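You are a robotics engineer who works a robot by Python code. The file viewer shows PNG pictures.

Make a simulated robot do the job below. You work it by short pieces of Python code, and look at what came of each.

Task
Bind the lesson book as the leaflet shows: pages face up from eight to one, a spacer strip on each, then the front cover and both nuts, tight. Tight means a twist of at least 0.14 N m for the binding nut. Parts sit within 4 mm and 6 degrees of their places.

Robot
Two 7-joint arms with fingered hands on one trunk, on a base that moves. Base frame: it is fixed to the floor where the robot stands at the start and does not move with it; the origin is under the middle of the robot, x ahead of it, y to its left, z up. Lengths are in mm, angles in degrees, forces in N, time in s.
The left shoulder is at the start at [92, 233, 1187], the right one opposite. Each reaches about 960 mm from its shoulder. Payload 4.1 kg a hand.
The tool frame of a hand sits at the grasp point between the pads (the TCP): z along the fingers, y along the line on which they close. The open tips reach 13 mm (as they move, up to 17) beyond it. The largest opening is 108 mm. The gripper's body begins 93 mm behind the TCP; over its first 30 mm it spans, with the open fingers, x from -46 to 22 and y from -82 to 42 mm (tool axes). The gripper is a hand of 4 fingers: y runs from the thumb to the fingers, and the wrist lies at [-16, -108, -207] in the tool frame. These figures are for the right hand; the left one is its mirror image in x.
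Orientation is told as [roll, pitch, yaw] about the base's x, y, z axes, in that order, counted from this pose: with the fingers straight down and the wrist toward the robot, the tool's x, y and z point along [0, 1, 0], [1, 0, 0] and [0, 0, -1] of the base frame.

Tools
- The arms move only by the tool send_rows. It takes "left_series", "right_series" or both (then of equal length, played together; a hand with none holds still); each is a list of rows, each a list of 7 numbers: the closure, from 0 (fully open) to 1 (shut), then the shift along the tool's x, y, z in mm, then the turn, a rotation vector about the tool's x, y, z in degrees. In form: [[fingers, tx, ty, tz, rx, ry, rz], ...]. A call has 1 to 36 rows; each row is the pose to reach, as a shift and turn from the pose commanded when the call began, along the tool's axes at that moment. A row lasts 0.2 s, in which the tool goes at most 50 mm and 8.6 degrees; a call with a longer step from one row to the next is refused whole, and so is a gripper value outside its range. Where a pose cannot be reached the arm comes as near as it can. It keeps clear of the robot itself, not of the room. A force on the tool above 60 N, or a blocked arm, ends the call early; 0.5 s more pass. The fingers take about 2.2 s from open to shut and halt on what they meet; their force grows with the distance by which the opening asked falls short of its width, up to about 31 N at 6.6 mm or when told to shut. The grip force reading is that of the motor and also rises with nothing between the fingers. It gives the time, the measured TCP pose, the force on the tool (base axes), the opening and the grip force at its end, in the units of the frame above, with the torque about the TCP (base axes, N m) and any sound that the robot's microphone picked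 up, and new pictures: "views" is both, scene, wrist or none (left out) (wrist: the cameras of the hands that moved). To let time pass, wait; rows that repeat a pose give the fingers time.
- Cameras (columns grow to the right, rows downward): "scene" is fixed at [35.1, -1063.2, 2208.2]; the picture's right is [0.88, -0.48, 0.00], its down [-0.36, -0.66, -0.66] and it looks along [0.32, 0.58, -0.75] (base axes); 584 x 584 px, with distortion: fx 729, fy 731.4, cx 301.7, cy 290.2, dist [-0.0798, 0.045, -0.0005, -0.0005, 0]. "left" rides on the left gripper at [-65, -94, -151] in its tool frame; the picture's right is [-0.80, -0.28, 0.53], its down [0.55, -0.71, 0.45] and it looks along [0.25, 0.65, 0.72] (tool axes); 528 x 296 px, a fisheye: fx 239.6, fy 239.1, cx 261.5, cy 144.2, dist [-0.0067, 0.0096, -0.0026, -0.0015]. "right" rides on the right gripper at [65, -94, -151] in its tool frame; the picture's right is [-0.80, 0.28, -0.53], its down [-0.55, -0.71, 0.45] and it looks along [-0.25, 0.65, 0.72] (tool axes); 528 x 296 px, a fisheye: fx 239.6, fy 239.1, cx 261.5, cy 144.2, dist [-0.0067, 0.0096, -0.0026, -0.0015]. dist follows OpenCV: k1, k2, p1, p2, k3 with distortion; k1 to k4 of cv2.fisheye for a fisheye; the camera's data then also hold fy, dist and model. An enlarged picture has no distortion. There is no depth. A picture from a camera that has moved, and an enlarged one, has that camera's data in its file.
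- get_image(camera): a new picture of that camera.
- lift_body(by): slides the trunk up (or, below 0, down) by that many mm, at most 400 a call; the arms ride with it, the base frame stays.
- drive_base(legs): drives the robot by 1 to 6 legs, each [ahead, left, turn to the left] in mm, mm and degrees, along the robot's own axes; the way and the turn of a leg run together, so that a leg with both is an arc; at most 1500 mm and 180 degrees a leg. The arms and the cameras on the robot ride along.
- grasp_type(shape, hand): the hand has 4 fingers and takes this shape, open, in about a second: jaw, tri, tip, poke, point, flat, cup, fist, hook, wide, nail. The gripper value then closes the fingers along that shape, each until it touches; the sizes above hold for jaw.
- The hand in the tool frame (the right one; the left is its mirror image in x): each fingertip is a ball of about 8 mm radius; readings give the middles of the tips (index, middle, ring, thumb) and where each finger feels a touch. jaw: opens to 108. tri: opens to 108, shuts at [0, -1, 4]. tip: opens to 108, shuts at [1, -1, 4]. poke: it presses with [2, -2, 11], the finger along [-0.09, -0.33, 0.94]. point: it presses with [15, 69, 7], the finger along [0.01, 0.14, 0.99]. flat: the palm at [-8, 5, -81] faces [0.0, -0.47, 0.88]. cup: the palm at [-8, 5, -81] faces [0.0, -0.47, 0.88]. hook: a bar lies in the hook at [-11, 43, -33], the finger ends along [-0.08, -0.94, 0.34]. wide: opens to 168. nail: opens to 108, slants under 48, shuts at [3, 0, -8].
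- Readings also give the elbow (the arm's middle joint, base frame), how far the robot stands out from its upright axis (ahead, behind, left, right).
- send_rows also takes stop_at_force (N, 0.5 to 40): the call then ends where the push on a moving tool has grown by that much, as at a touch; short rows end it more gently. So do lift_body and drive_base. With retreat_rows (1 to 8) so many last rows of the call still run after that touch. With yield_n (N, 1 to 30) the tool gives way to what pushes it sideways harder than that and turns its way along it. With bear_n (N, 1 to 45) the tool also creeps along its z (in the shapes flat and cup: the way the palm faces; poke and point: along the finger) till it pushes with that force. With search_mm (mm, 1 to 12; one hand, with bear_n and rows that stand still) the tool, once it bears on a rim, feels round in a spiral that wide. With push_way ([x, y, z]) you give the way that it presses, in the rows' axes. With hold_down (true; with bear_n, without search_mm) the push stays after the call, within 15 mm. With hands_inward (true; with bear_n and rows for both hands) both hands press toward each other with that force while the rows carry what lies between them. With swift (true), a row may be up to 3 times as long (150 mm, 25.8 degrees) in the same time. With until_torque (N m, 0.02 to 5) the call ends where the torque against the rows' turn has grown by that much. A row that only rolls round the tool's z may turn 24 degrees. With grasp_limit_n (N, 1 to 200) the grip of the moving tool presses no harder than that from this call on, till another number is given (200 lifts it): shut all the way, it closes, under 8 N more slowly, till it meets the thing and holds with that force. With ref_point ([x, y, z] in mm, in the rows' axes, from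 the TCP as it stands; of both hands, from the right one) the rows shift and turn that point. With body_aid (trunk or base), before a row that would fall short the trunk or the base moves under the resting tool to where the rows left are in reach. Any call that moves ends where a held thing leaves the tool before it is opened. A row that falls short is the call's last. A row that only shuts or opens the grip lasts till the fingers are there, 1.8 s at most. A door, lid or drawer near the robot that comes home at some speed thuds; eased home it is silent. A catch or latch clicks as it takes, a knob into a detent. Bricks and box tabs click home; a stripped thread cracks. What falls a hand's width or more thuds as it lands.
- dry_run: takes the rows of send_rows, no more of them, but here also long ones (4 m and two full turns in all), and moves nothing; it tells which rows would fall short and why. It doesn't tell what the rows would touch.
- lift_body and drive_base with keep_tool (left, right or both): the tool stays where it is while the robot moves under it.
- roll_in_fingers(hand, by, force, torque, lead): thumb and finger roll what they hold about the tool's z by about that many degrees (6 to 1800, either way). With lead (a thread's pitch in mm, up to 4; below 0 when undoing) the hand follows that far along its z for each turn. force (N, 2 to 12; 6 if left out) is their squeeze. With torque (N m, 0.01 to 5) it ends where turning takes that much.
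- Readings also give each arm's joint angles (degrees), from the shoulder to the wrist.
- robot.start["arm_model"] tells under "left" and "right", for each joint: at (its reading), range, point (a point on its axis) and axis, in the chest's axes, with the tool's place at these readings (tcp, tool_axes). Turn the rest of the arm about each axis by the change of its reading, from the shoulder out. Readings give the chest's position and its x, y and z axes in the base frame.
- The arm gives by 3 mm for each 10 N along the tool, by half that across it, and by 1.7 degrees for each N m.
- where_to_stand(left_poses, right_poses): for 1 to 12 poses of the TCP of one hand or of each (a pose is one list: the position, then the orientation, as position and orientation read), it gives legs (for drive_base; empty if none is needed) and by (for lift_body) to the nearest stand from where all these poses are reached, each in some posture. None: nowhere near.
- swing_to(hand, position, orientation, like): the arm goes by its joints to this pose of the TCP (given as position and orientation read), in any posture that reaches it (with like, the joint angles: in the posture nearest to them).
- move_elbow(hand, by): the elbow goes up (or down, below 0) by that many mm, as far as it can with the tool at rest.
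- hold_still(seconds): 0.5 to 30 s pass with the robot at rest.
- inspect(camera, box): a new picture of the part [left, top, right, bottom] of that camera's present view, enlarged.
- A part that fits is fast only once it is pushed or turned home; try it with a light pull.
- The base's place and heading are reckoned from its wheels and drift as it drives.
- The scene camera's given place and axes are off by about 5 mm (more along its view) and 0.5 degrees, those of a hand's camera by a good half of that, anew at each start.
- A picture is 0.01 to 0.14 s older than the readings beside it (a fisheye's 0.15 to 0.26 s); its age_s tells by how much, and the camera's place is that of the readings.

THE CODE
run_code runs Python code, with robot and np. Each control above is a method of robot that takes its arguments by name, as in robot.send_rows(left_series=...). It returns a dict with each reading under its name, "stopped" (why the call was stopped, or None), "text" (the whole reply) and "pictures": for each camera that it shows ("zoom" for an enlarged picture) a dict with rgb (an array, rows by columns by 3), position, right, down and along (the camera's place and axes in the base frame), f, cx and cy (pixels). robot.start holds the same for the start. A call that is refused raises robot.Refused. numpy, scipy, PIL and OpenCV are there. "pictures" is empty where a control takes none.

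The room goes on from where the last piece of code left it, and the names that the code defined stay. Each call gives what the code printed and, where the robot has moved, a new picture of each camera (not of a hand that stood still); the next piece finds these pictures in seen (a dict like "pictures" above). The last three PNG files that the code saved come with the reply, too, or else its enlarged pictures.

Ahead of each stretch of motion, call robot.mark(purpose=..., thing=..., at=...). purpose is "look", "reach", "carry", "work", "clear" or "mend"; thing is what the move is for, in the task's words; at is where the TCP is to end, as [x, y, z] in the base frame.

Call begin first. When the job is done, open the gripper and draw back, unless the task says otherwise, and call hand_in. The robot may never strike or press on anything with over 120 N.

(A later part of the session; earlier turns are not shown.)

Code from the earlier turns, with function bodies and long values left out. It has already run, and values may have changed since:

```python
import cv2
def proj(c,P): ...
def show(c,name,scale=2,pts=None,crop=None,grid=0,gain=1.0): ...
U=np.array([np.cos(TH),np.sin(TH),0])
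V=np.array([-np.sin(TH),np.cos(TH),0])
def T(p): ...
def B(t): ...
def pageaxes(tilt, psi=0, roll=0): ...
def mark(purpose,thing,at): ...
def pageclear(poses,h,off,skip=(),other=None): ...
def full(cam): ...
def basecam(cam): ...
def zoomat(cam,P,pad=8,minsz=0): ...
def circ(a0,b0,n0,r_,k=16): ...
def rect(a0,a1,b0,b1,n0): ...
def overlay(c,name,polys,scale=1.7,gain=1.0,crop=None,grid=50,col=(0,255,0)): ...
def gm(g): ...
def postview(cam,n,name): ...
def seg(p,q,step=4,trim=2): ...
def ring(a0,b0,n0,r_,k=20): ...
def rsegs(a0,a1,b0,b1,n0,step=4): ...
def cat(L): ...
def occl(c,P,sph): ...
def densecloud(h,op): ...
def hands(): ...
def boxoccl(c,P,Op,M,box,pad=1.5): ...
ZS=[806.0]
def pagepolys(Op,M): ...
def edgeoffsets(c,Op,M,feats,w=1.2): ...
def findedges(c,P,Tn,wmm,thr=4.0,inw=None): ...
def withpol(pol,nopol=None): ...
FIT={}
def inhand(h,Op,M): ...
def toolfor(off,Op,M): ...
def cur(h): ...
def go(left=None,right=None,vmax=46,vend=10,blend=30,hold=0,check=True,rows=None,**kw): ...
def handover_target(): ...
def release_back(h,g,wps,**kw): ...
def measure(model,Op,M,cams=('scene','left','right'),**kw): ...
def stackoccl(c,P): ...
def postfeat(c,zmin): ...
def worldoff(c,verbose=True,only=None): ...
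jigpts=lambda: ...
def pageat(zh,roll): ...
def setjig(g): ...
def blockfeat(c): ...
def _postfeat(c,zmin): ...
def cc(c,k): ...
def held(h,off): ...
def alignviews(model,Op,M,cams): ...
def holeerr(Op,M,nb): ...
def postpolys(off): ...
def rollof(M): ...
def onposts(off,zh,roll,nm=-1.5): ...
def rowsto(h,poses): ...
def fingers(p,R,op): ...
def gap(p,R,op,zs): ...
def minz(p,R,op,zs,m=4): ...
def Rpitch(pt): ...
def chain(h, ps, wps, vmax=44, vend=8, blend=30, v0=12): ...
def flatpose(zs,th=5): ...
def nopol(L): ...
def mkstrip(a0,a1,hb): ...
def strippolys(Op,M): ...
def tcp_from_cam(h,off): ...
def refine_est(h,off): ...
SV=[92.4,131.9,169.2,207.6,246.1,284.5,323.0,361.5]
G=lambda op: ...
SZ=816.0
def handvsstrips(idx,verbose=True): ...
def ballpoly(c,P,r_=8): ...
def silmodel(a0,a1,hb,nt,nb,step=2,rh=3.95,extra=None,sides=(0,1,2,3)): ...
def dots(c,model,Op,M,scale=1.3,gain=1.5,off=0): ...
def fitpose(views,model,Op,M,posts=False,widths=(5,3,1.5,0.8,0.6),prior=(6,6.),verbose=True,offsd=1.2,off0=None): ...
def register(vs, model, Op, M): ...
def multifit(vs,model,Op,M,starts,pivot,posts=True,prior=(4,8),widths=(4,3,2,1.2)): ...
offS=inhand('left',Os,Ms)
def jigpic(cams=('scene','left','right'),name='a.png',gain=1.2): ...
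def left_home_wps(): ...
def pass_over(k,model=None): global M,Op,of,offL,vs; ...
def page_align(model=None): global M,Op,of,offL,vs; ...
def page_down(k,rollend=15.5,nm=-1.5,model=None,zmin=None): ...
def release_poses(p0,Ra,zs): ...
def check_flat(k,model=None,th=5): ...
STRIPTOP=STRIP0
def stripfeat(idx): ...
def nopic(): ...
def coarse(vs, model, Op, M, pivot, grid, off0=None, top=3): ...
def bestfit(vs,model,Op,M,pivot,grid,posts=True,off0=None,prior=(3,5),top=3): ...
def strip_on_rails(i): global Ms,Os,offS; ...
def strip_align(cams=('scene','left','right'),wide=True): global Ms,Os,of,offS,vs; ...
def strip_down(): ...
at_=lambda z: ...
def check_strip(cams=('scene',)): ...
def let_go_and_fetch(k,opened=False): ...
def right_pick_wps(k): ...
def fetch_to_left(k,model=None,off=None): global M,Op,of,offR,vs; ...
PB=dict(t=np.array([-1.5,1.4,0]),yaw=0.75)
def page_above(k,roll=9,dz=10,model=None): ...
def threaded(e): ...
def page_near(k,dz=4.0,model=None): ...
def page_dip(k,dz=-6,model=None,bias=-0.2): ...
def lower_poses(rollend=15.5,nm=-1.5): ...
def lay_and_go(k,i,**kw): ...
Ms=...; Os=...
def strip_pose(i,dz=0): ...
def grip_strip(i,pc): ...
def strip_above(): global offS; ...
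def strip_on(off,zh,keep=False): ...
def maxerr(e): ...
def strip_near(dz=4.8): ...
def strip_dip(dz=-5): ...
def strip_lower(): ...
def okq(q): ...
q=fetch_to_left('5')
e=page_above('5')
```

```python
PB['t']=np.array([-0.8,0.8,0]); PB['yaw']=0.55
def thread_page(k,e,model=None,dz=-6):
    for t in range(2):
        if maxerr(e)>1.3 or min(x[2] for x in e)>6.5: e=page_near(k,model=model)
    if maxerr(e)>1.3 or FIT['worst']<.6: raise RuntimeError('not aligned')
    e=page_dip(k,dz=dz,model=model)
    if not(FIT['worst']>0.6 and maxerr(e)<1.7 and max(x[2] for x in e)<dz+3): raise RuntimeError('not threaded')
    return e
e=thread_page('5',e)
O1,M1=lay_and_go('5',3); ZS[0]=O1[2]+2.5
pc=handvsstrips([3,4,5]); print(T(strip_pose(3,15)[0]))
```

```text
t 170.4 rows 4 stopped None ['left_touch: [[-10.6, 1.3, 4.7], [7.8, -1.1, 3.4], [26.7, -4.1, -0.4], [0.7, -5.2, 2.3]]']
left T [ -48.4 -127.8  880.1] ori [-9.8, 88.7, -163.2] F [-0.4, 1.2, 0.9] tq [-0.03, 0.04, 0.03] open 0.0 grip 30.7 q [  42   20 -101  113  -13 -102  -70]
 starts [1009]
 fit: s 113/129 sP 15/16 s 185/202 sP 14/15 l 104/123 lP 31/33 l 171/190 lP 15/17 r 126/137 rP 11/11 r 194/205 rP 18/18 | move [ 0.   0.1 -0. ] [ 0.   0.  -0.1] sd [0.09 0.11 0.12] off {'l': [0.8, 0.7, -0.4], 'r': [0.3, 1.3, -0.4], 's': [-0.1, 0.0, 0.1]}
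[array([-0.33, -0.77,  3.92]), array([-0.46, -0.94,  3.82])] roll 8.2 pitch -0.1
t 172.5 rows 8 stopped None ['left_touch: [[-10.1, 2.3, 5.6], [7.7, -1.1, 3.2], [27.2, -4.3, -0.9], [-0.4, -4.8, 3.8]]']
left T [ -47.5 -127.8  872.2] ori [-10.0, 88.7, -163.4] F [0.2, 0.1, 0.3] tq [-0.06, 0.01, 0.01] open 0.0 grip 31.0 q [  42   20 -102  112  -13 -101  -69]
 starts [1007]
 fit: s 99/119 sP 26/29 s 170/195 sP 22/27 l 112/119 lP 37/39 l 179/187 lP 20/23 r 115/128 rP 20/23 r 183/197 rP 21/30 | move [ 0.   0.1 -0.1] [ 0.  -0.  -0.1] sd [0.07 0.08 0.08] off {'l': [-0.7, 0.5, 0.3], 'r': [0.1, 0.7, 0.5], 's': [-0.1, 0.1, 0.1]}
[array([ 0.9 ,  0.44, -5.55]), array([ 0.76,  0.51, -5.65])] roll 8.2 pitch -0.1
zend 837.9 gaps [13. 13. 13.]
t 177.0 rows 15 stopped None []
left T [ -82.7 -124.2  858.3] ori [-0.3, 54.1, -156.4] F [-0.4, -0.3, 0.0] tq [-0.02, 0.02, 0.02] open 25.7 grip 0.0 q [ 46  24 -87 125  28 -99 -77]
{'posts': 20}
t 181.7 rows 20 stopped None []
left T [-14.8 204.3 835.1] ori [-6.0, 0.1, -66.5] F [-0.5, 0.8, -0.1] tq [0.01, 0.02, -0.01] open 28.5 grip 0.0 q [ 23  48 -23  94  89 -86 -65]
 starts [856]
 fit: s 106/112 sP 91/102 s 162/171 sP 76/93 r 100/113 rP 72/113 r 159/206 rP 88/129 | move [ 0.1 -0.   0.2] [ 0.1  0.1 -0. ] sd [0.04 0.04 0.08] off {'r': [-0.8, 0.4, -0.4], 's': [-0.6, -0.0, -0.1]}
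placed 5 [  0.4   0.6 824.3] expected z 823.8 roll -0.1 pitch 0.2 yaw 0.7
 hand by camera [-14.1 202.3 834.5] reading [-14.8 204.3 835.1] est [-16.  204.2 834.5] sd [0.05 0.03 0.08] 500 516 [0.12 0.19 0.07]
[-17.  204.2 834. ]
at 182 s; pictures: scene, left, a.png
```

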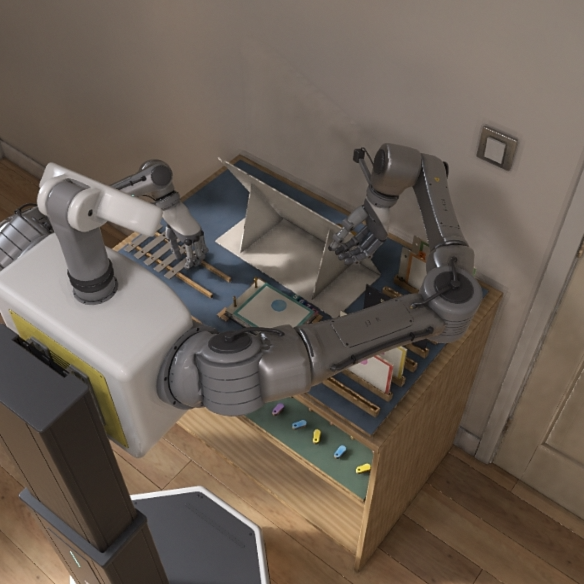

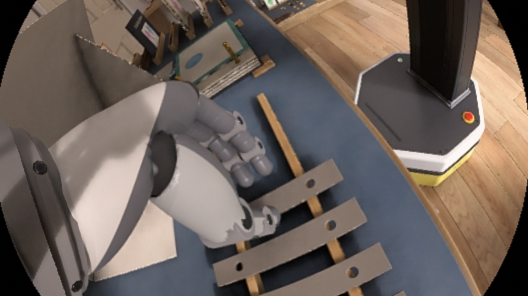

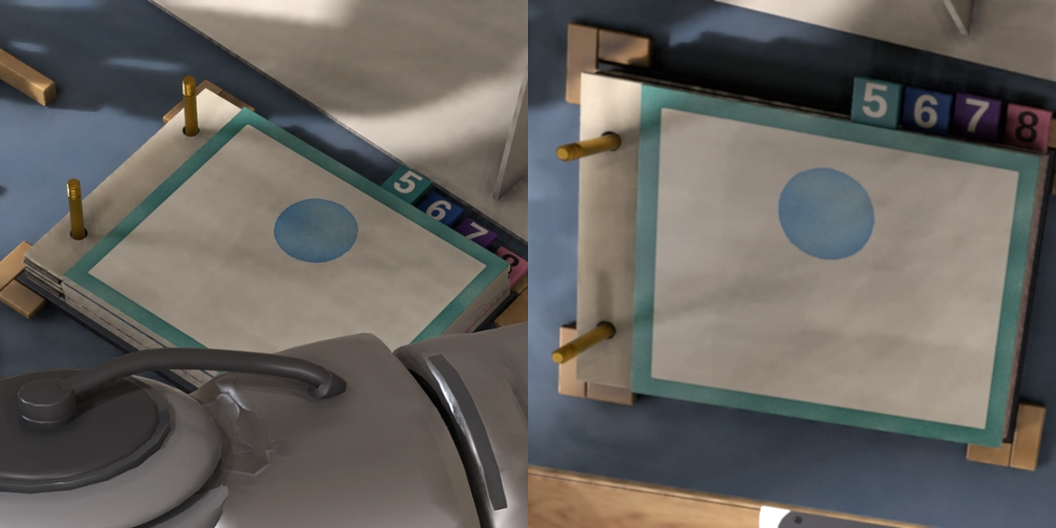

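```python
SB=np.array([-0.4,-1.2,0])
def thread_strip(e,dz=-5):
    for t in range(2):
        if maxerr(e)>1.2 or min(x[2] for x in e)>5.5: e=strip_near()
    if maxerr(e)>1.3 or FIT['worst']<.55: raise RuntimeError('not aligned')
    e=strip_dip(dz)
    if not(FIT['worst']>0.55 and maxerr(e)<1.5 and max(x[2] for x in e)<dz+1 and abs(Ms[2,1])<.06): raise RuntimeError('not threaded')
    e=strip_lower() or e
    if abs(Ms[2,1])>.08: raise RuntimeError('tilted')
    return e
mark('reach','spacer strip',strip_pose(3)[0]); grip_strip(3,pc); e=strip_above(); e=thread_strip(e)
```

```text
t 183.0 rows 6 stopped None []
left T [-17.5 207.3 820.3] ori [-6.0, 0.1, -66.5] F [-0.4, 0.6, -0.1] tq [0.02, 0.03, -0.03] open 28.5 grip 0.1 q [ 22  48 -23  93  88 -85 -66]
 hand by camera [-17.7 204.3 819.4] reading [-17.5 207.3 820.3] est [-17.1 204.8 819.3] sd [0.05 0.03 0.15] 351 361 [-0.09  0.16  0.03]
t 184.5 None ['left_touch: [[-8.9, 9.1, 3.8], [9.7, 6.1, 4.5], [26.4, 5.2, 1.1], [0.7, -12.5, 2.5]]']
left T [-17.6 205.9 817.9] ori [-6.0, 0.1, -66.5] F [0.5, -0.3, -0.5] tq [0.02, 0.02, 0.0] open 18.5 grip 6.0 q [ 22  48 -23  93  88 -85 -67]
[[-9.3, 15.4, 4.1], [9.0, 13.1, 3.9], [27.5, 10.5, -0.1], [0.9, -20.4, 3.6]]
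 hand by camera [-18.  204.  820.6] reading [-17.6 205.9 817.9] est [-17.7 204.3 819.4] sd [0.06 0.04 0.16] 261 358 [ 0.15 -0.36 -0.12]
 coarse [-2.25  0.    1.2   0.    0.    6.  ] [175, 176, 175]
 fit: s 88/97 l 87/98 | move [-0.7  0.1 -0.1] [-0.   0.1  0. ] sd [0.75 0.84 0.87] off {'l': [-0.8, 1.0, 0.4], 's': [0.6, -0.6, -0.5]}
strip [-10.1 209.1 817. ] roll -0.7 pitch 0.1 yaw 5.5 [ 7.7 -4.8  1.6]
t 188.8 rows 15 stopped None ['left_touch: [[-9.0, 8.7, 4.1], [8.7, 7.0, 4.2], [26.7, 4.5, 1.2], [1.0, -14.5, 2.9]]']
left T [ -7.3   0.4 868.6] ori [-5.7, -0.8, -71.7] F [0.1, 0.4, 0.1] tq [0.01, -0.01, -0.03] open 16.8 grip 5.6 q [ 31  35 -34 105  80 -84 -45]
 coarse [-2.   0.   0.   1.5  0.  -1. ] [321, 322, 323]
 fit: s 86/94 sP 27/30 l 84/98 lP 19/24 r 83/98 rP 21/34 | move [-0.  0. -0.] [-0.  0.  0.] sd [0.08 0.1  0.19] off {'l': [-1.1, -0.1, 1.2], 'r': [0.3, 0.3, -0.0], 's': [-0.4, 0.0, -0.1]}
[array([0.2 , 2.16, 4.92]), array([0.06, 2.54, 5.38])] roll 1.5 pitch 0.3 [ 7.9 -4.2  3.1]
t 190.1 rows 4 stopped None ['left_touch: [[-9.1, 8.7, 4.4], [8.4, 7.3, 4.2], [27.1, 5.3, 1.0], [1.3, -13.9, 2.7]]']
left T [ -8.4  -0.4 867.8] ori [-6.3, -0.4, -72.1] F [-0.1, -0.2, -0.4] tq [-0.02, -0.01, 0.02] open 16.8 grip 6.0 q [ 32  35 -35 105  80 -85 -45]
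 coarse [ 0.  0.  1.  1.  0. -1.] [335]
 fit: s 84/92 sP 26/28 l 88/96 lP 33/38 r 92/98 rP 18/27 | move [-0.   0.1 -0. ] [ 0.1 -0.1 -0.1] sd [0.08 0.1  0.19] off {'l': [0.5, -0.6, 0.4], 'r': [0.3, 0.1, 0.0], 's': [-0.4, 0.0, -0.1]}
[array([-0.37,  0.96,  3.85]), array([-0.5 ,  0.67,  3.7 ])] roll 1.9 pitch -0.1 [ 7.5 -4.6  2.7]
t 192.2 rows 8 stopped None ['left_touch: [[-9.3, 8.9, 4.6], [10.2, 7.1, 3.3], [26.8, 4.2, 0.7], [0.8, -11.9, 2.7]]']
left T [ -8.9  -1.1 857.4] ori [-6.3, -0.4, -72.1] F [0.4, -0.2, -0.2] tq [-0.01, -0.03, 0.0] open 17.2 grip 5.4 q [ 31  35 -35 104  80 -84 -46]
 coarse [ 0.   -1.    0.    0.    0.    0.25] [310, 310, 310]
 fit: s 84/91 sP 20/24 l 78/91 lP 21/22 r 86/94 rP 19/26 | move [ 0. -0.  0.] [-0. -0. -0.] sd [0.09 0.1  0.17] off {'l': [-0.4, -0.6, 1.0], 'r': [0.7, 0.5, -0.1], 's': [-0.1, 0.0, -0.0]}
[array([-1.47,  0.1 , -6.63]), array([-1.61,  0.38, -6.16])] roll 1.4 pitch 0.3 [ 6.3 -4.3  2.7]
Traceback (most recent call last):
  File "code94", line 12, in <module>
    mark('reach','spacer strip',strip_pose(3)[0]); grip_strip(3,pc); e=strip_above(); e=thread_strip(e)
                                                                                        ~~~~~~~~~~~~^^^
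  File "code94", line 8, in thread_strip
    if not(FIT['worst']>0.55 and maxerr(e)<1.5 and max(x[2] for x in e)<dz+1 and abs(Ms[2,1])<.06): raise RuntimeError('not threaded')
                                                                                                    ^^^^^^^^^^^^^^^^^^^^^^^^^^^^^^^^^^
RuntimeError: not threaded
at 192 s; pictures: scene, left, a.png
```

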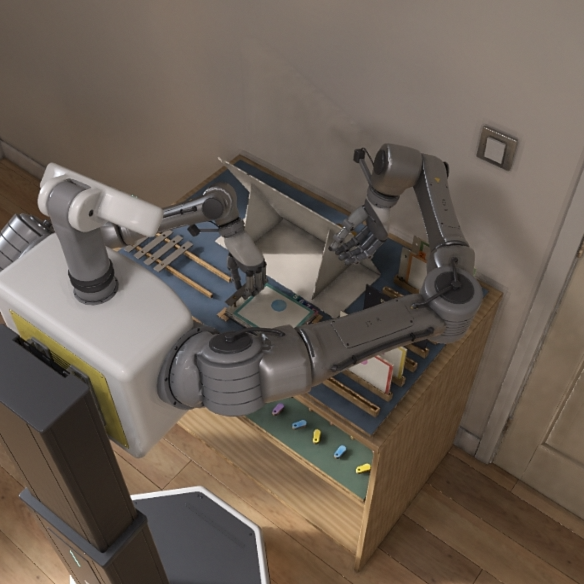

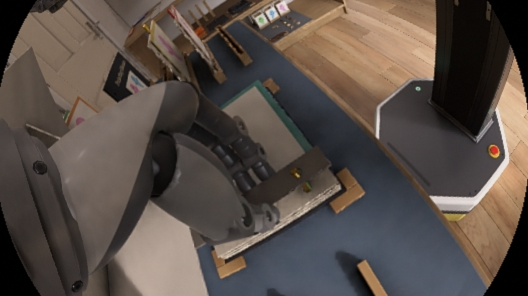

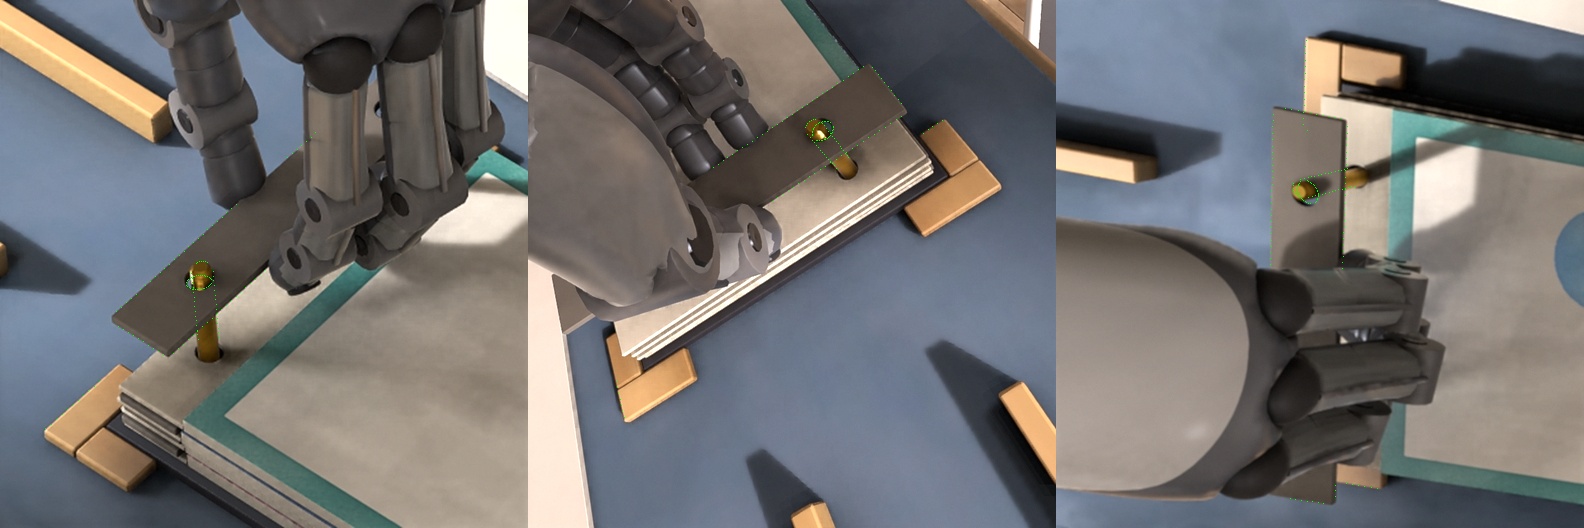

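```python
import inspect as _insp
e=strip_lower(); print(FIT['worst'],Ms[2,1])
```

```text
t 193.7 rows 5 stopped None ['left_touch: [[-9.0, 9.3, 4.1], [10.2, 7.2, 3.0], [27.3, 4.9, 1.2], [1.2, -13.4, 2.9]]']
left T [ -6.8  -2.2 841.8] ori [-6.7, -0.8, -72.2] F [-2.5, -0.4, 1.2] tq [-0.02, 0.02, 0.01] open 17.2 grip 5.5 q [ 31  34 -36 101  79 -83 -48]
 coarse [1.   0.   0.   0.   0.   0.25] [310, 326, 324]
 fit: s 71/87 sP 28/34 l 71/92 lP 40/43 r 85/92 rP 28/37 | move [-0. -0.  0.] [ 0.  0. -0.] sd [0.07 0.08 0.15] off {'l': [1.4, -0.2, 1.3], 'r': [0.6, 0.2, 0.2], 's': [-0.2, 0.1, -0.0]}
[array([  0.79,  -0.41, -21.81]), array([  0.65,  -0.16, -22.11])] roll 1.5 pitch -0.2 [ 7.  -3.8  2.4]
0.7717391304347826 -0.003768689691615309
at 194 s; pictures: scene, left, a.png
```

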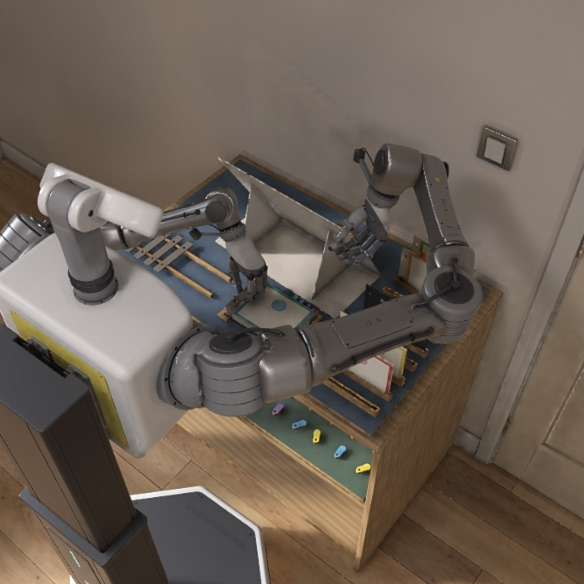

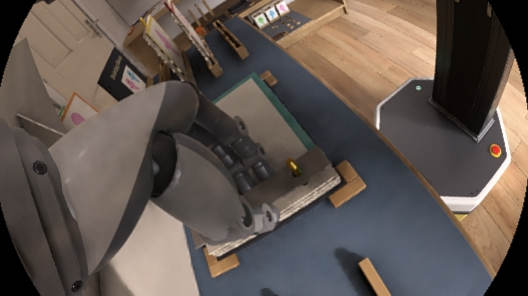

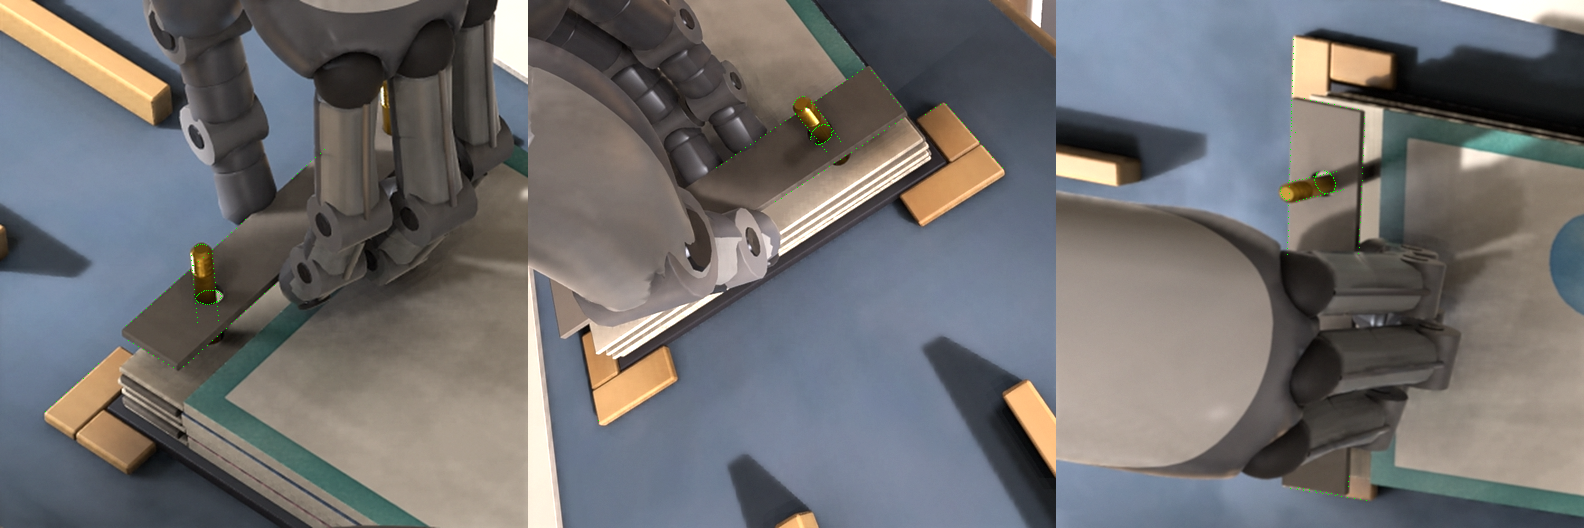

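```python
r=let_go_and_fetch('4'); check_strip(); jigpic(('scene',))
```

```text
{'panel': 35, 'posts': 23} {'p2': 16}
t 200.0 rows 26 stopped None []
left T [ -82.  -222.3 1024.4] ori [180.0, 55.0, -1.3] F [-0.1, 1.0, 0.3] tq [-0.01, 0.01, 0.01] open 30.1 grip 0.2 q [  56   17 -116  113  -47  -97  -69]
right T [ 347.  -360.2  922. ] ori [0.0, -0.2, 23.7] F [-0.8, -0.2, 0.2] tq [-0.01, 0.01, -0.01] open 20.3 grip 0.1 q [  69   34  -63   33 -112   44 -161]
 fit: s 159/183 sP 91/97 | move [ 0.1 -0.   0.1] [ 2.5  1.3 -1. ] sd [0.37 0.91 1.12] off {'s': [-0.4, 0.1, -0.1]}
strip lies [  0.3   0.5 825.4] expected z 825.3 roll -1.3 pitch 2.5
at 200 s; pictures: scene, right, left, a.png
```

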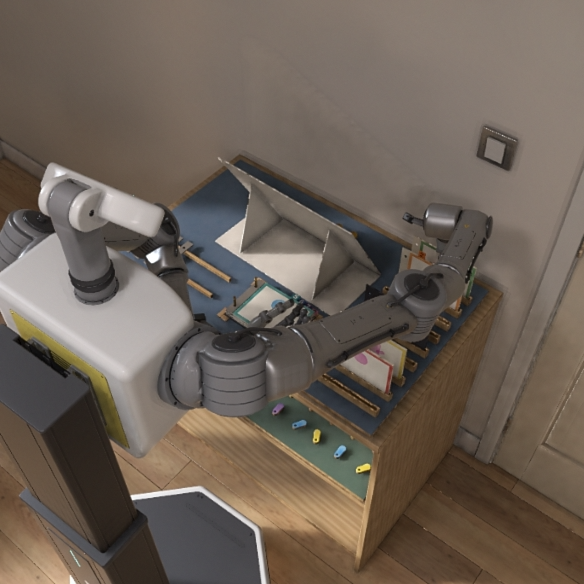

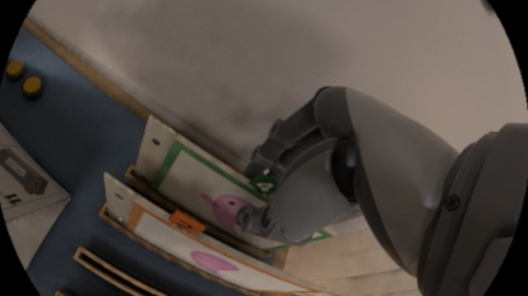

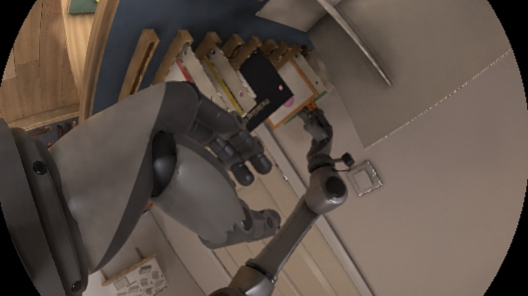

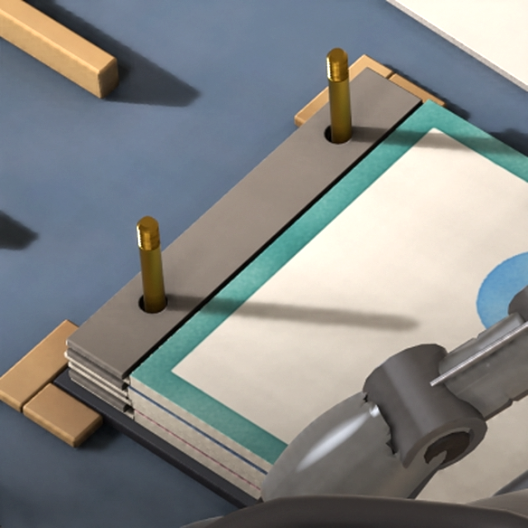

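```python
c1=zoomat('scene',[B([-70,15,815]),B([-70,-25,815]),B([-45,15,835]),B([-45,-25,835])],pad=2)
c2=zoomat('scene',[B([70,15,815]),B([70,-25,815]),B([45,15,835]),B([45,-25,835])],pad=2)
NUTV=[]
cn=zoomat('right',[B([335,-10,803]),B([375,-10,816]),B([335,-95,803]),B([375,-95,816])],pad=3); NUTV.append(cn)
c4=zoomat('right',[B([346,-330,935]),B([346,-400,935]),B([346,-330,890]),B([346,-400,890])],pad=5)
show(np.vstack([np.hstack([cv2.resize(c['rgb'],(500,500)) for c in(c1,c2)]),np.hstack([cv2.resize(c['rgb'],(500,500)) for c in(cn,c4)])]),'a.png',1,gain=1.4)
```

```text
at 200 s; pictures: a.png
```

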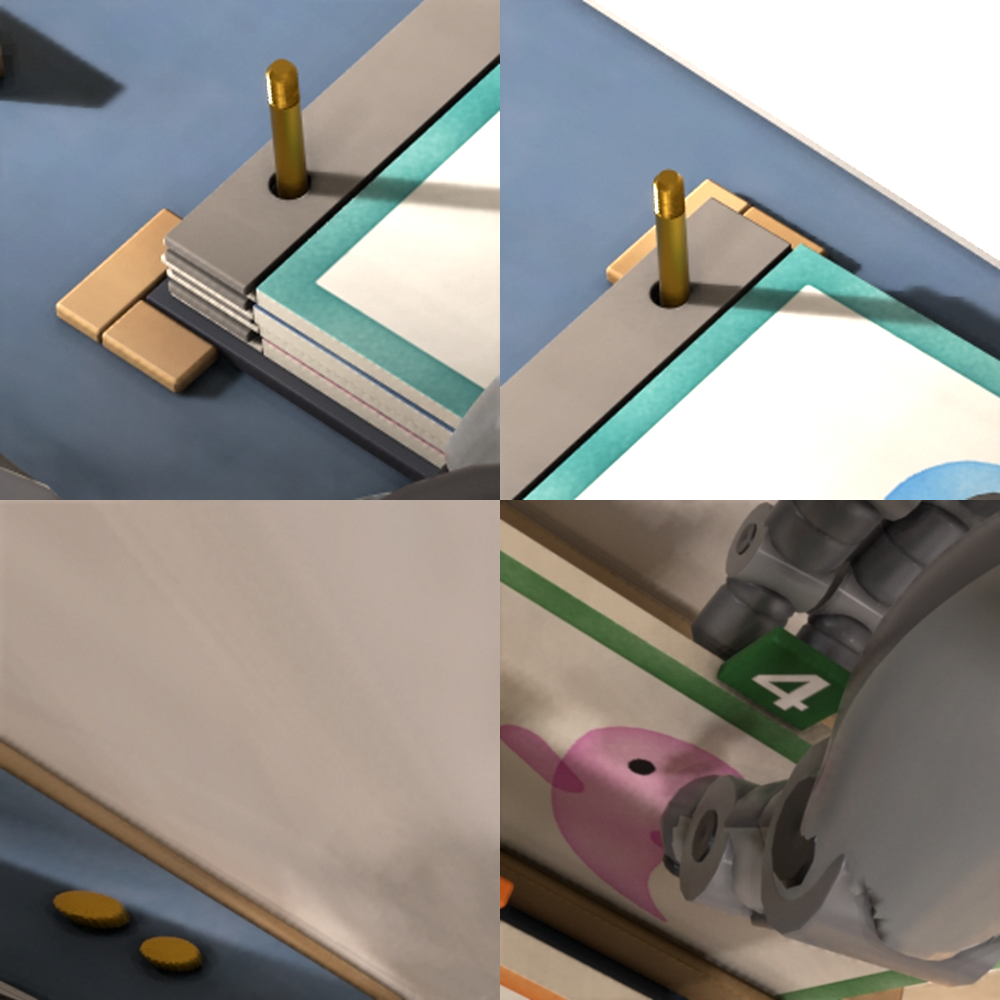

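```python
k='4'; q=fetch_to_left(k); assert okq(q); pass_over(k); e=page_above(k)
```

```text
{'panel': 29, 'pC': 40, 'p2': 26} {}
t 201.3 None ['right_touch: [[9.1, 1.1, 3.6], [-10.0, 1.1, 3.5], [-27.3, 1.6, 2.2], [1.4, -4.2, 2.7]]']
right T [ 347.1 -360.5  921.5] ori [-0.1, -0.2, 23.7] F [0.0, -0.6, -0.6] tq [-0.04, -0.02, 0.04] open 1.4 grip 30.4 q [  69   34  -63   33 -112   44 -161]
[[9.6, 6.1, 3.9], [-10.1, 5.9, 4.1], [-28.5, 5.2, 1.8], [1.0, -8.9, 3.1]]
t 206.6 rows 20 stopped None ['right_touch: [[9.2, 3.1, 3.9], [-7.7, 0.1, 3.2], [-27.8, -2.0, -1.2], [0.5, -2.8, 2.7]]']
right T [  14.9 -219.1 1079.7] ori [3.4, 54.0, 0.8] F [-0.1, 0.6, 0.5] tq [0.0, -0.04, -0.01] open 0.0 grip 31.2 q [  71   48  -62   83  -80   95 -104]
 fit: s 180/193 l 145/169 r 156/165 | move [-1.  -2.9 -2.3] [-1.2 -1.6  0. ] sd [0.7  0.7  0.71] off {'l': [1.0, 1.2, -0.4], 'r': [0.2, 0.0, -1.3], 's': [-1.2, -1.1, 1.6]}
left TCP in page [129.5 -48.4  -3. ]
t 208.5 None ['left_touch: [[-10.2, 1.9, 4.2], [8.8, -0.5, 3.3], [27.1, -2.2, -0.2], [0.3, -3.5, 1.4]]', 'right_touch: [[8.8, 2.6, 3.2], [-8.7, 0.0, 3.8], [-26.9, -1.5, -0.3], [0.3, -4.1, 1.6]]']
left T [ -81.8 -222.3 1024.3] ori [180.1, 54.9, -1.2] F [0.8, 0.7, 0.4] tq [0.03, 0.04, 0.06] open 0.1 grip 31.3 q [  56   17 -116  113  -47  -97  -69]
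[[-9.1, 6.2, 4.4], [9.1, 5.1, 3.4], [28.1, 3.0, 0.4], [-1.2, -9.6, 2.1]]
t 210.6 rows 4 stopped None ['left_touch: [[-8.6, 2.0, 3.2], [9.7, -0.2, 2.7], [27.0, -2.7, -0.6], [-0.4, -3.9, 1.9]]']
right T [  46.9 -235.1 1102.6] ori [3.3, 54.0, 1.0] F [0.3, -0.8, -0.5] tq [-0.01, 0.0, -0.03] open 20.7 grip 0.0 q [  74   48  -62   76  -79   98 -109]
 fit: s 191/204 l 171/190 r 156/173 | move [-0.4 -0.2  0.7] [ 2.5 -0.2 -0.1] sd [0.69 0.7  0.71] off {'l': [0.7, 0.9, -1.1], 'r': [0.5, 0.5, -0.1], 's': [-1.3, -1.4, 1.2]}
in left [-128.1   15.6   50.5] [ 1.4 -8.3 -1. ]
t 213.5 rows 12 stopped None ['left_touch: [[-8.8, 2.1, 4.2], [9.7, -0.9, 2.8], [27.6, -3.1, 0.0], [0.2, -4.0, 2.4]]']
left T [ -48.3 -127.   889.3] ori [25.9, 88.2, -129.2] F [0.1, -0.1, -0.4] tq [-0.02, 0.0, 0.0] open 0.2 grip 30.7 q [  43   21 -100  115  -13 -101  -71]
 starts [1003]
 fit: s 111/126 sP 11/11 s 182/201 sP 6/7 l 105/124 lP 29/30 l 172/191 lP 15/15 r 131/139 rP 11/11 r 199/205 rP 17/17 | move [ 0.   0.1 -0. ] [ 0.  -0.  -0.1] sd [0.1  0.12 0.13] off {'l': [0.1, 0.5, -0.9], 'r': [-0.4, 1.0, -0.2], 's': [-0.2, 0.0, 0.1]}
[array([-0.44,  0.25,  7.83]), array([-0.58,  0.15,  8.17])] roll 9.8 pitch 0.2
at 213 s; pictures: scene, right, left, a.png
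```

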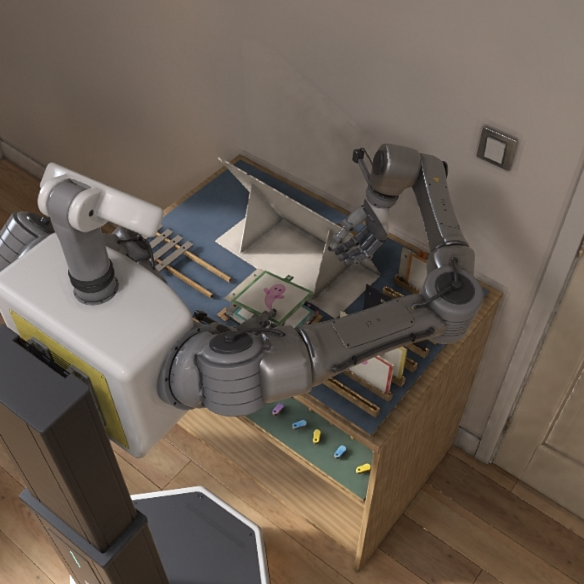

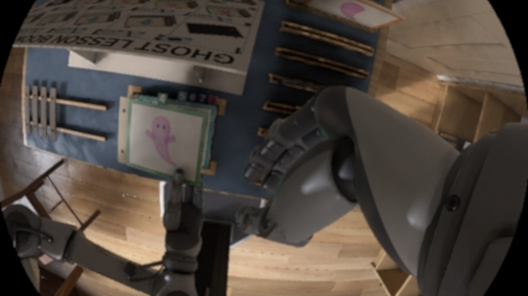

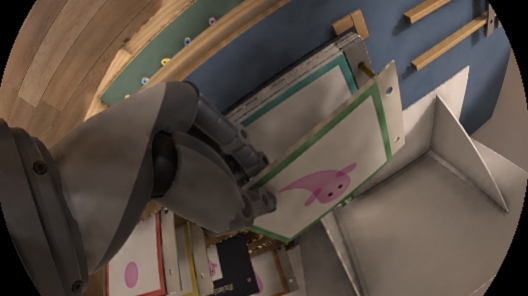

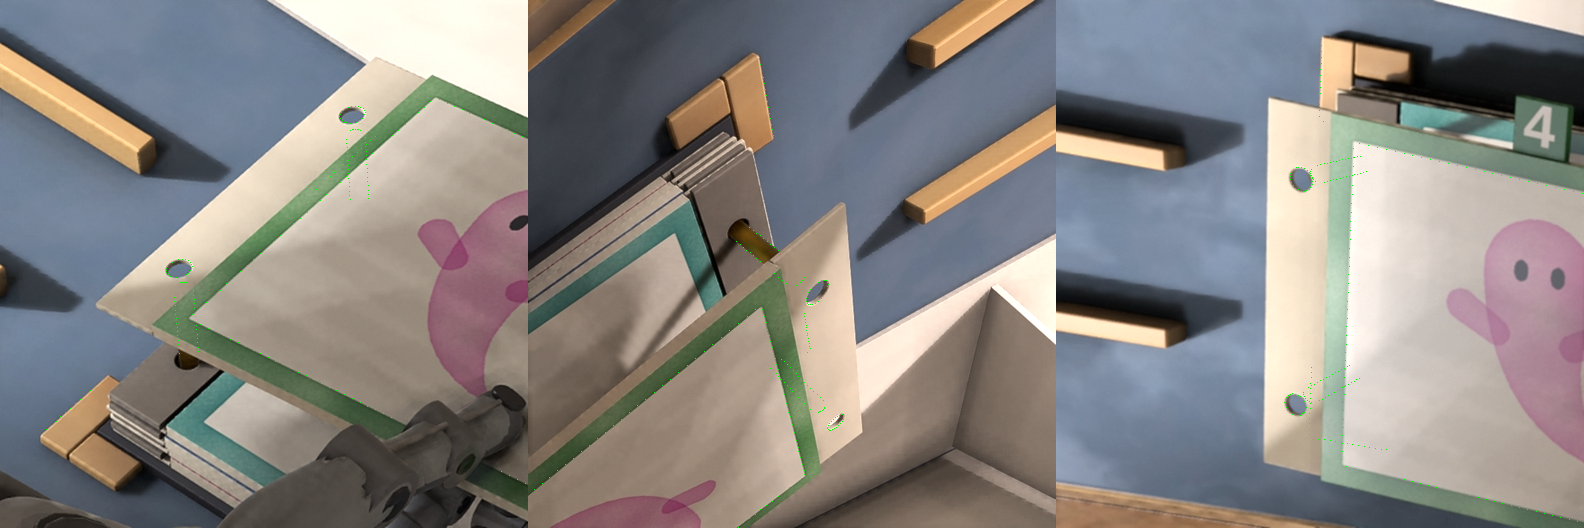

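```python
P=[B([-80,225,816]),B([60,225,816]),B([-80,380,816]),B([60,380,816])]
cs=[zoomat(k_,P,pad=2) for k_ in('scene','right')]
ims=[]
for c in cs:
    im=c['rgb'].copy()
    for i in range(4,8):
        Pq=STRIPTOP['fine'][0]@pageaxes(0).T+B([-10,SV[i],SZ])
        for x,y in proj(c,Pq)[::2]:
            if 0<=x<im.shape[1] and 0<=y<im.shape[0]: im[int(round(y-.001)) if y<im.shape[0]-1 else -1,int(min(round(x),im.shape[1]-1))]=(0,255,0)
    ims.append(cv2.resize(im,(700,700)))
show(np.hstack(ims),'a.png',1,gain=1.3)
```

```text
at 213 s; pictures: a.png
```

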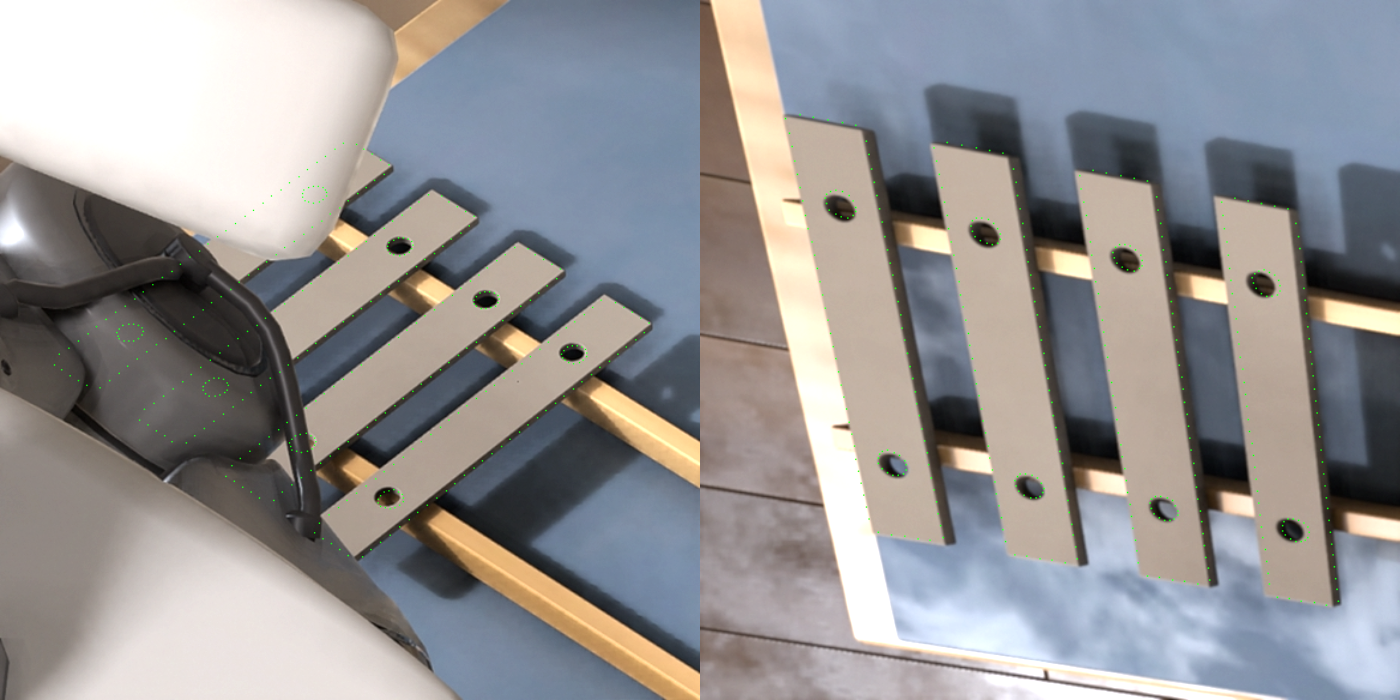

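```python
def thread_page(k,e,model=None,dz=-6):
    for t in range(2):
        if maxerr(e)>1.3 or (min(x[2] for x in e)>6.5 and maxerr(e)>0.7): e=page_near(k,model=model)
    if maxerr(e)>1.3 or FIT['worst']<.6: raise RuntimeError('not aligned')
    e=page_dip(k,dz=dz,model=model)
    if not(FIT['worst']>0.6 and maxerr(e)<1.7 and max(x[2] for x in e)<dz+3): raise RuntimeError('not threaded')
    return e
e=thread_page(k,e)
```

```text
t 215.6 rows 8 stopped None ['left_touch: [[-10.2, 2.2, 3.4], [10.0, -1.4, 3.5], [26.2, -2.4, -0.9], [0.2, -4.6, 2.2]]']
left T [ -46.  -126.8  874.2] ori [26.7, 88.2, -128.3] F [-0.4, 0.1, -0.3] tq [-0.05, 0.0, -0.02] open 0.1 grip 31.1 q [  42   21 -101  113  -14  -99  -70]
 starts [1011]
 fit: s 103/121 sP 23/25 s 169/197 sP 18/20 l 109/117 lP 30/31 l 179/188 lP 16/17 r 120/134 rP 20/23 r 183/200 rP 28/31 | move [ 0.   0.1 -0.1] [ 0.  -0.  -0.1] sd [0.07 0.09 0.09] off {'l': [-0.7, -0.1, 1.3], 'r': [-0.4, 0.8, 0.1], 's': [-0.1, 0.1, 0.2]}
[array([ 0.42,  0.92, -5.52]), array([ 0.29,  0.82, -5.4 ])] roll 9.1 pitch 0.1
at 216 s; pictures: scene, left, a.png
```

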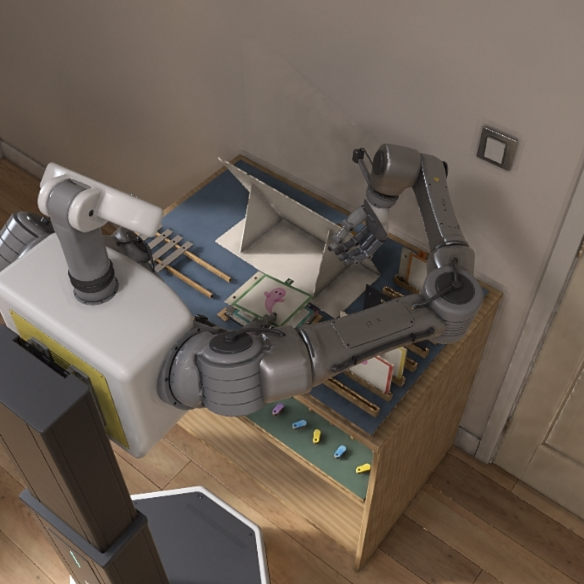

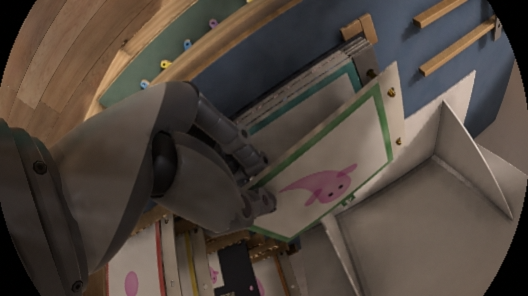

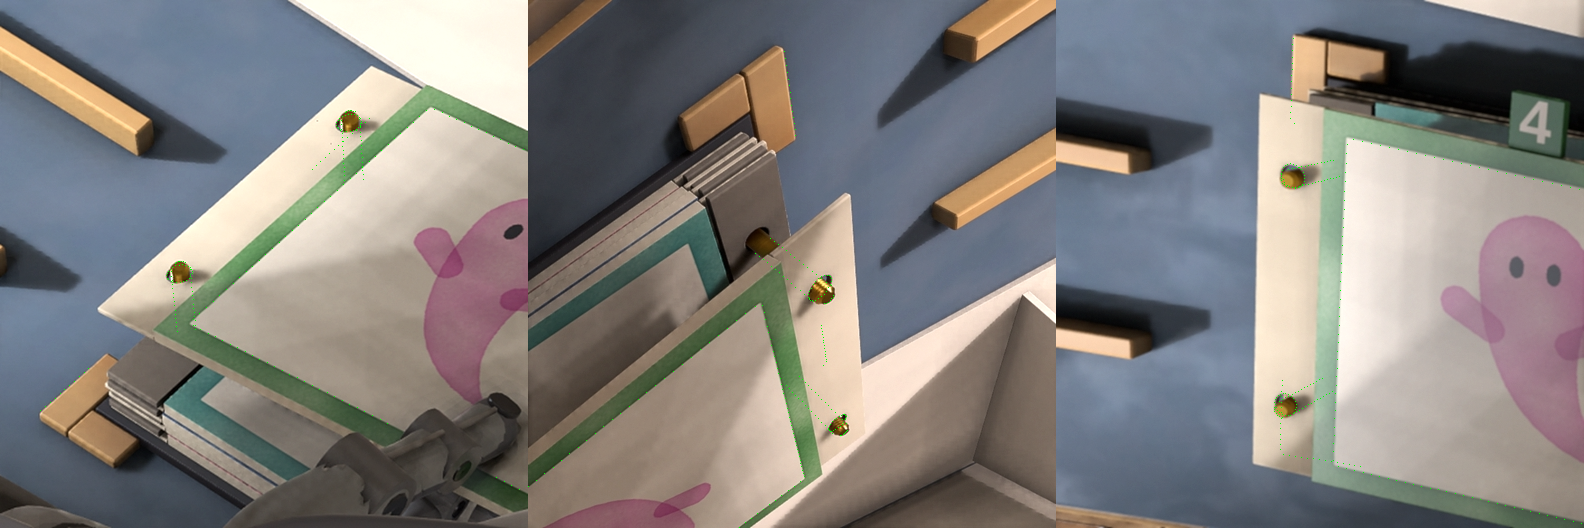

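```python
i=4; O1,M1=lay_and_go(k,i); ZS[0]=O1[2]+2.5; print(ZS); pc=handvsstrips([j for j in(i,i+1,i+2) if j<8])
```

```text
zend 842.2 gaps [12. 12. 13.]
t 220.0 rows 15 stopped None []
left T [ -82.2 -126.9  866. ] ori [0.1, 54.1, -156.4] F [1.0, -0.1, 0.5] tq [-0.03, -0.02, 0.02] open 22.8 grip 0.0 q [  46   24  -86  126   28 -100  -76]
{'posts': 25}
t 224.7 rows 21 stopped None []
left T [-16.1 241.9 833.9] ori [-6.2, 0.1, -66.2] F [-0.9, 0.9, 0.2] tq [0.0, -0.02, 0.0] open 26.0 grip 0.1 q [ 23  52 -23  90  93 -86 -70]
 starts [766]
 fit: s 108/118 sP 72/74 s 166/173 sP 56/68 r 101/124 rP 48/82 r 159/206 rP 64/96 | move [ 0.1 -0.   0.1] [ 0.1  0.1 -0. ] sd [0.04 0.04 0.09] off {'r': [-0.4, -1.6, -2.0], 's': [-0.4, 0.1, -0.0]}
placed 4 [  0.8   0.8 829. ] expected z 829.2 roll -0.1 pitch 0.1 yaw 0.3
[np.float64(831.5180192214536)]
 hand by camera [-16.6 240.5 833.4] reading [-16.1 241.9 833.9] est [-16.6 242.3 834. ] sd [0.05 0.04 0.13] 412 433 [0.14 0.12 0.09]
at 225 s; pictures: scene, left, a.png
```

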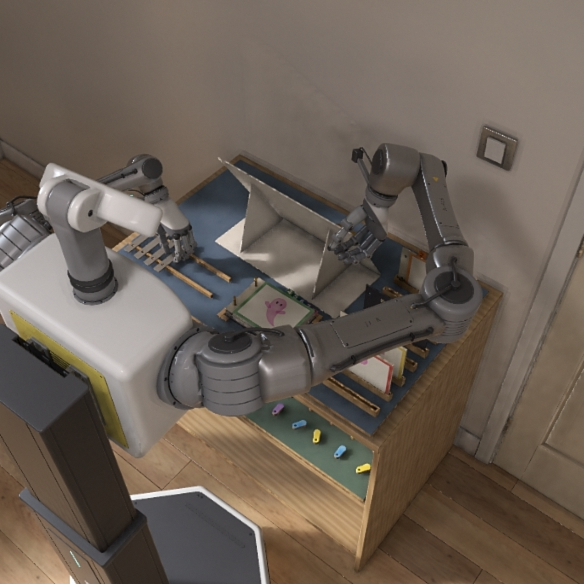

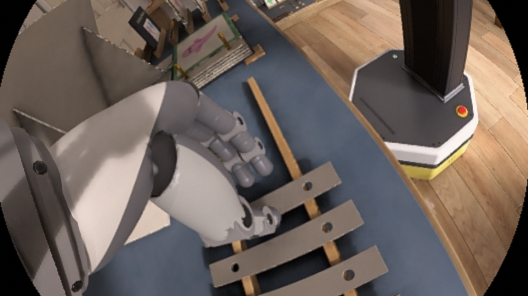

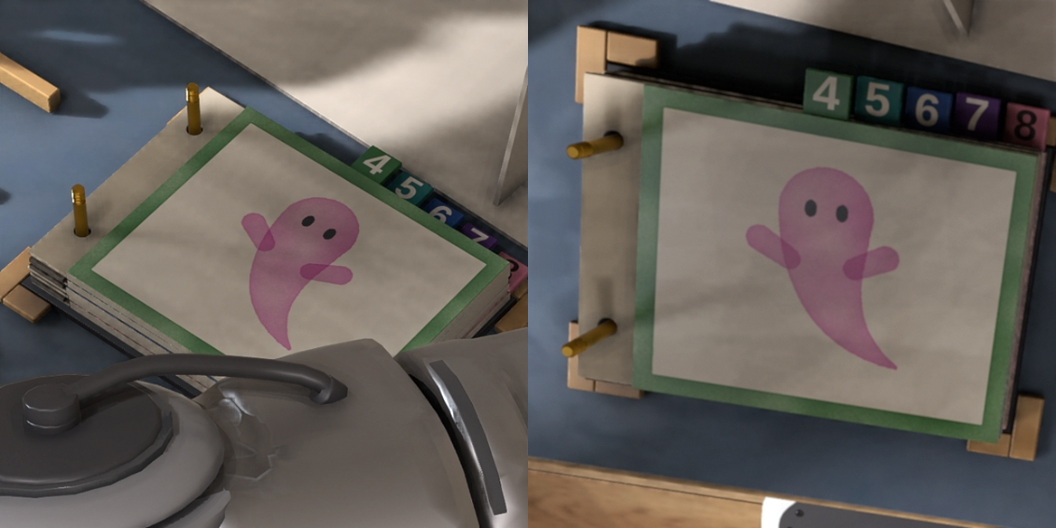

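```python
mark('reach','spacer strip',strip_pose(i)[0]); grip_strip(i,pc); e=strip_above()
```

```text
t 226.0 rows 6 stopped None []
left T [-17.8 244.9 818.3] ori [-6.2, 0.1, -66.2] F [-0.1, -0.5, 0.6] tq [-0.01, -0.02, -0.02] open 26.0 grip 0.0 q [ 23  51 -24  89  92 -85 -71]
 hand by camera [-17.3 242.5 819.8] reading [-17.8 244.9 818.3] est [-17.2 243.1 818.9] sd [0.06 0.03 0.15] 321 364 [ 0.16 -0.15 -0.09]
t 226.7 rows 3 stopped None []
left T [-15.8 245.  819.3] ori [-6.1, 0.0, -66.9] F [0.2, -0.4, -0.8] tq [-0.01, 0.01, -0.02] open 26.0 grip 0.0 q [ 23  51 -24  88  92 -85 -72]
 hand by camera [-16.7 243.  821.3] reading [-15.8 245.  819.3] est [-16.9 243.5 818.4] sd [0.06 0.03 0.17] 235 311 [ 0.1  -0.19 -0.03]
Traceback (most recent call last):
  File "code104", line 1, in <module>
    mark('reach','spacer strip',strip_pose(i)[0]); grip_strip(i,pc); e=strip_above()
                                                   ~~~~~~~~~~^^^^^^
  File "code87", line 11, in grip_strip
    if not -1.1<pc[2]-p[2]<0.8: raise RuntimeError('height')
                                ^^^^^^^^^^^^^^^^^^^^^^^^^^^^
RuntimeError: height
at 227 s; pictures: scene, left, 700_zoom.png, 704_zoom.png, 705_zoom.png
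```

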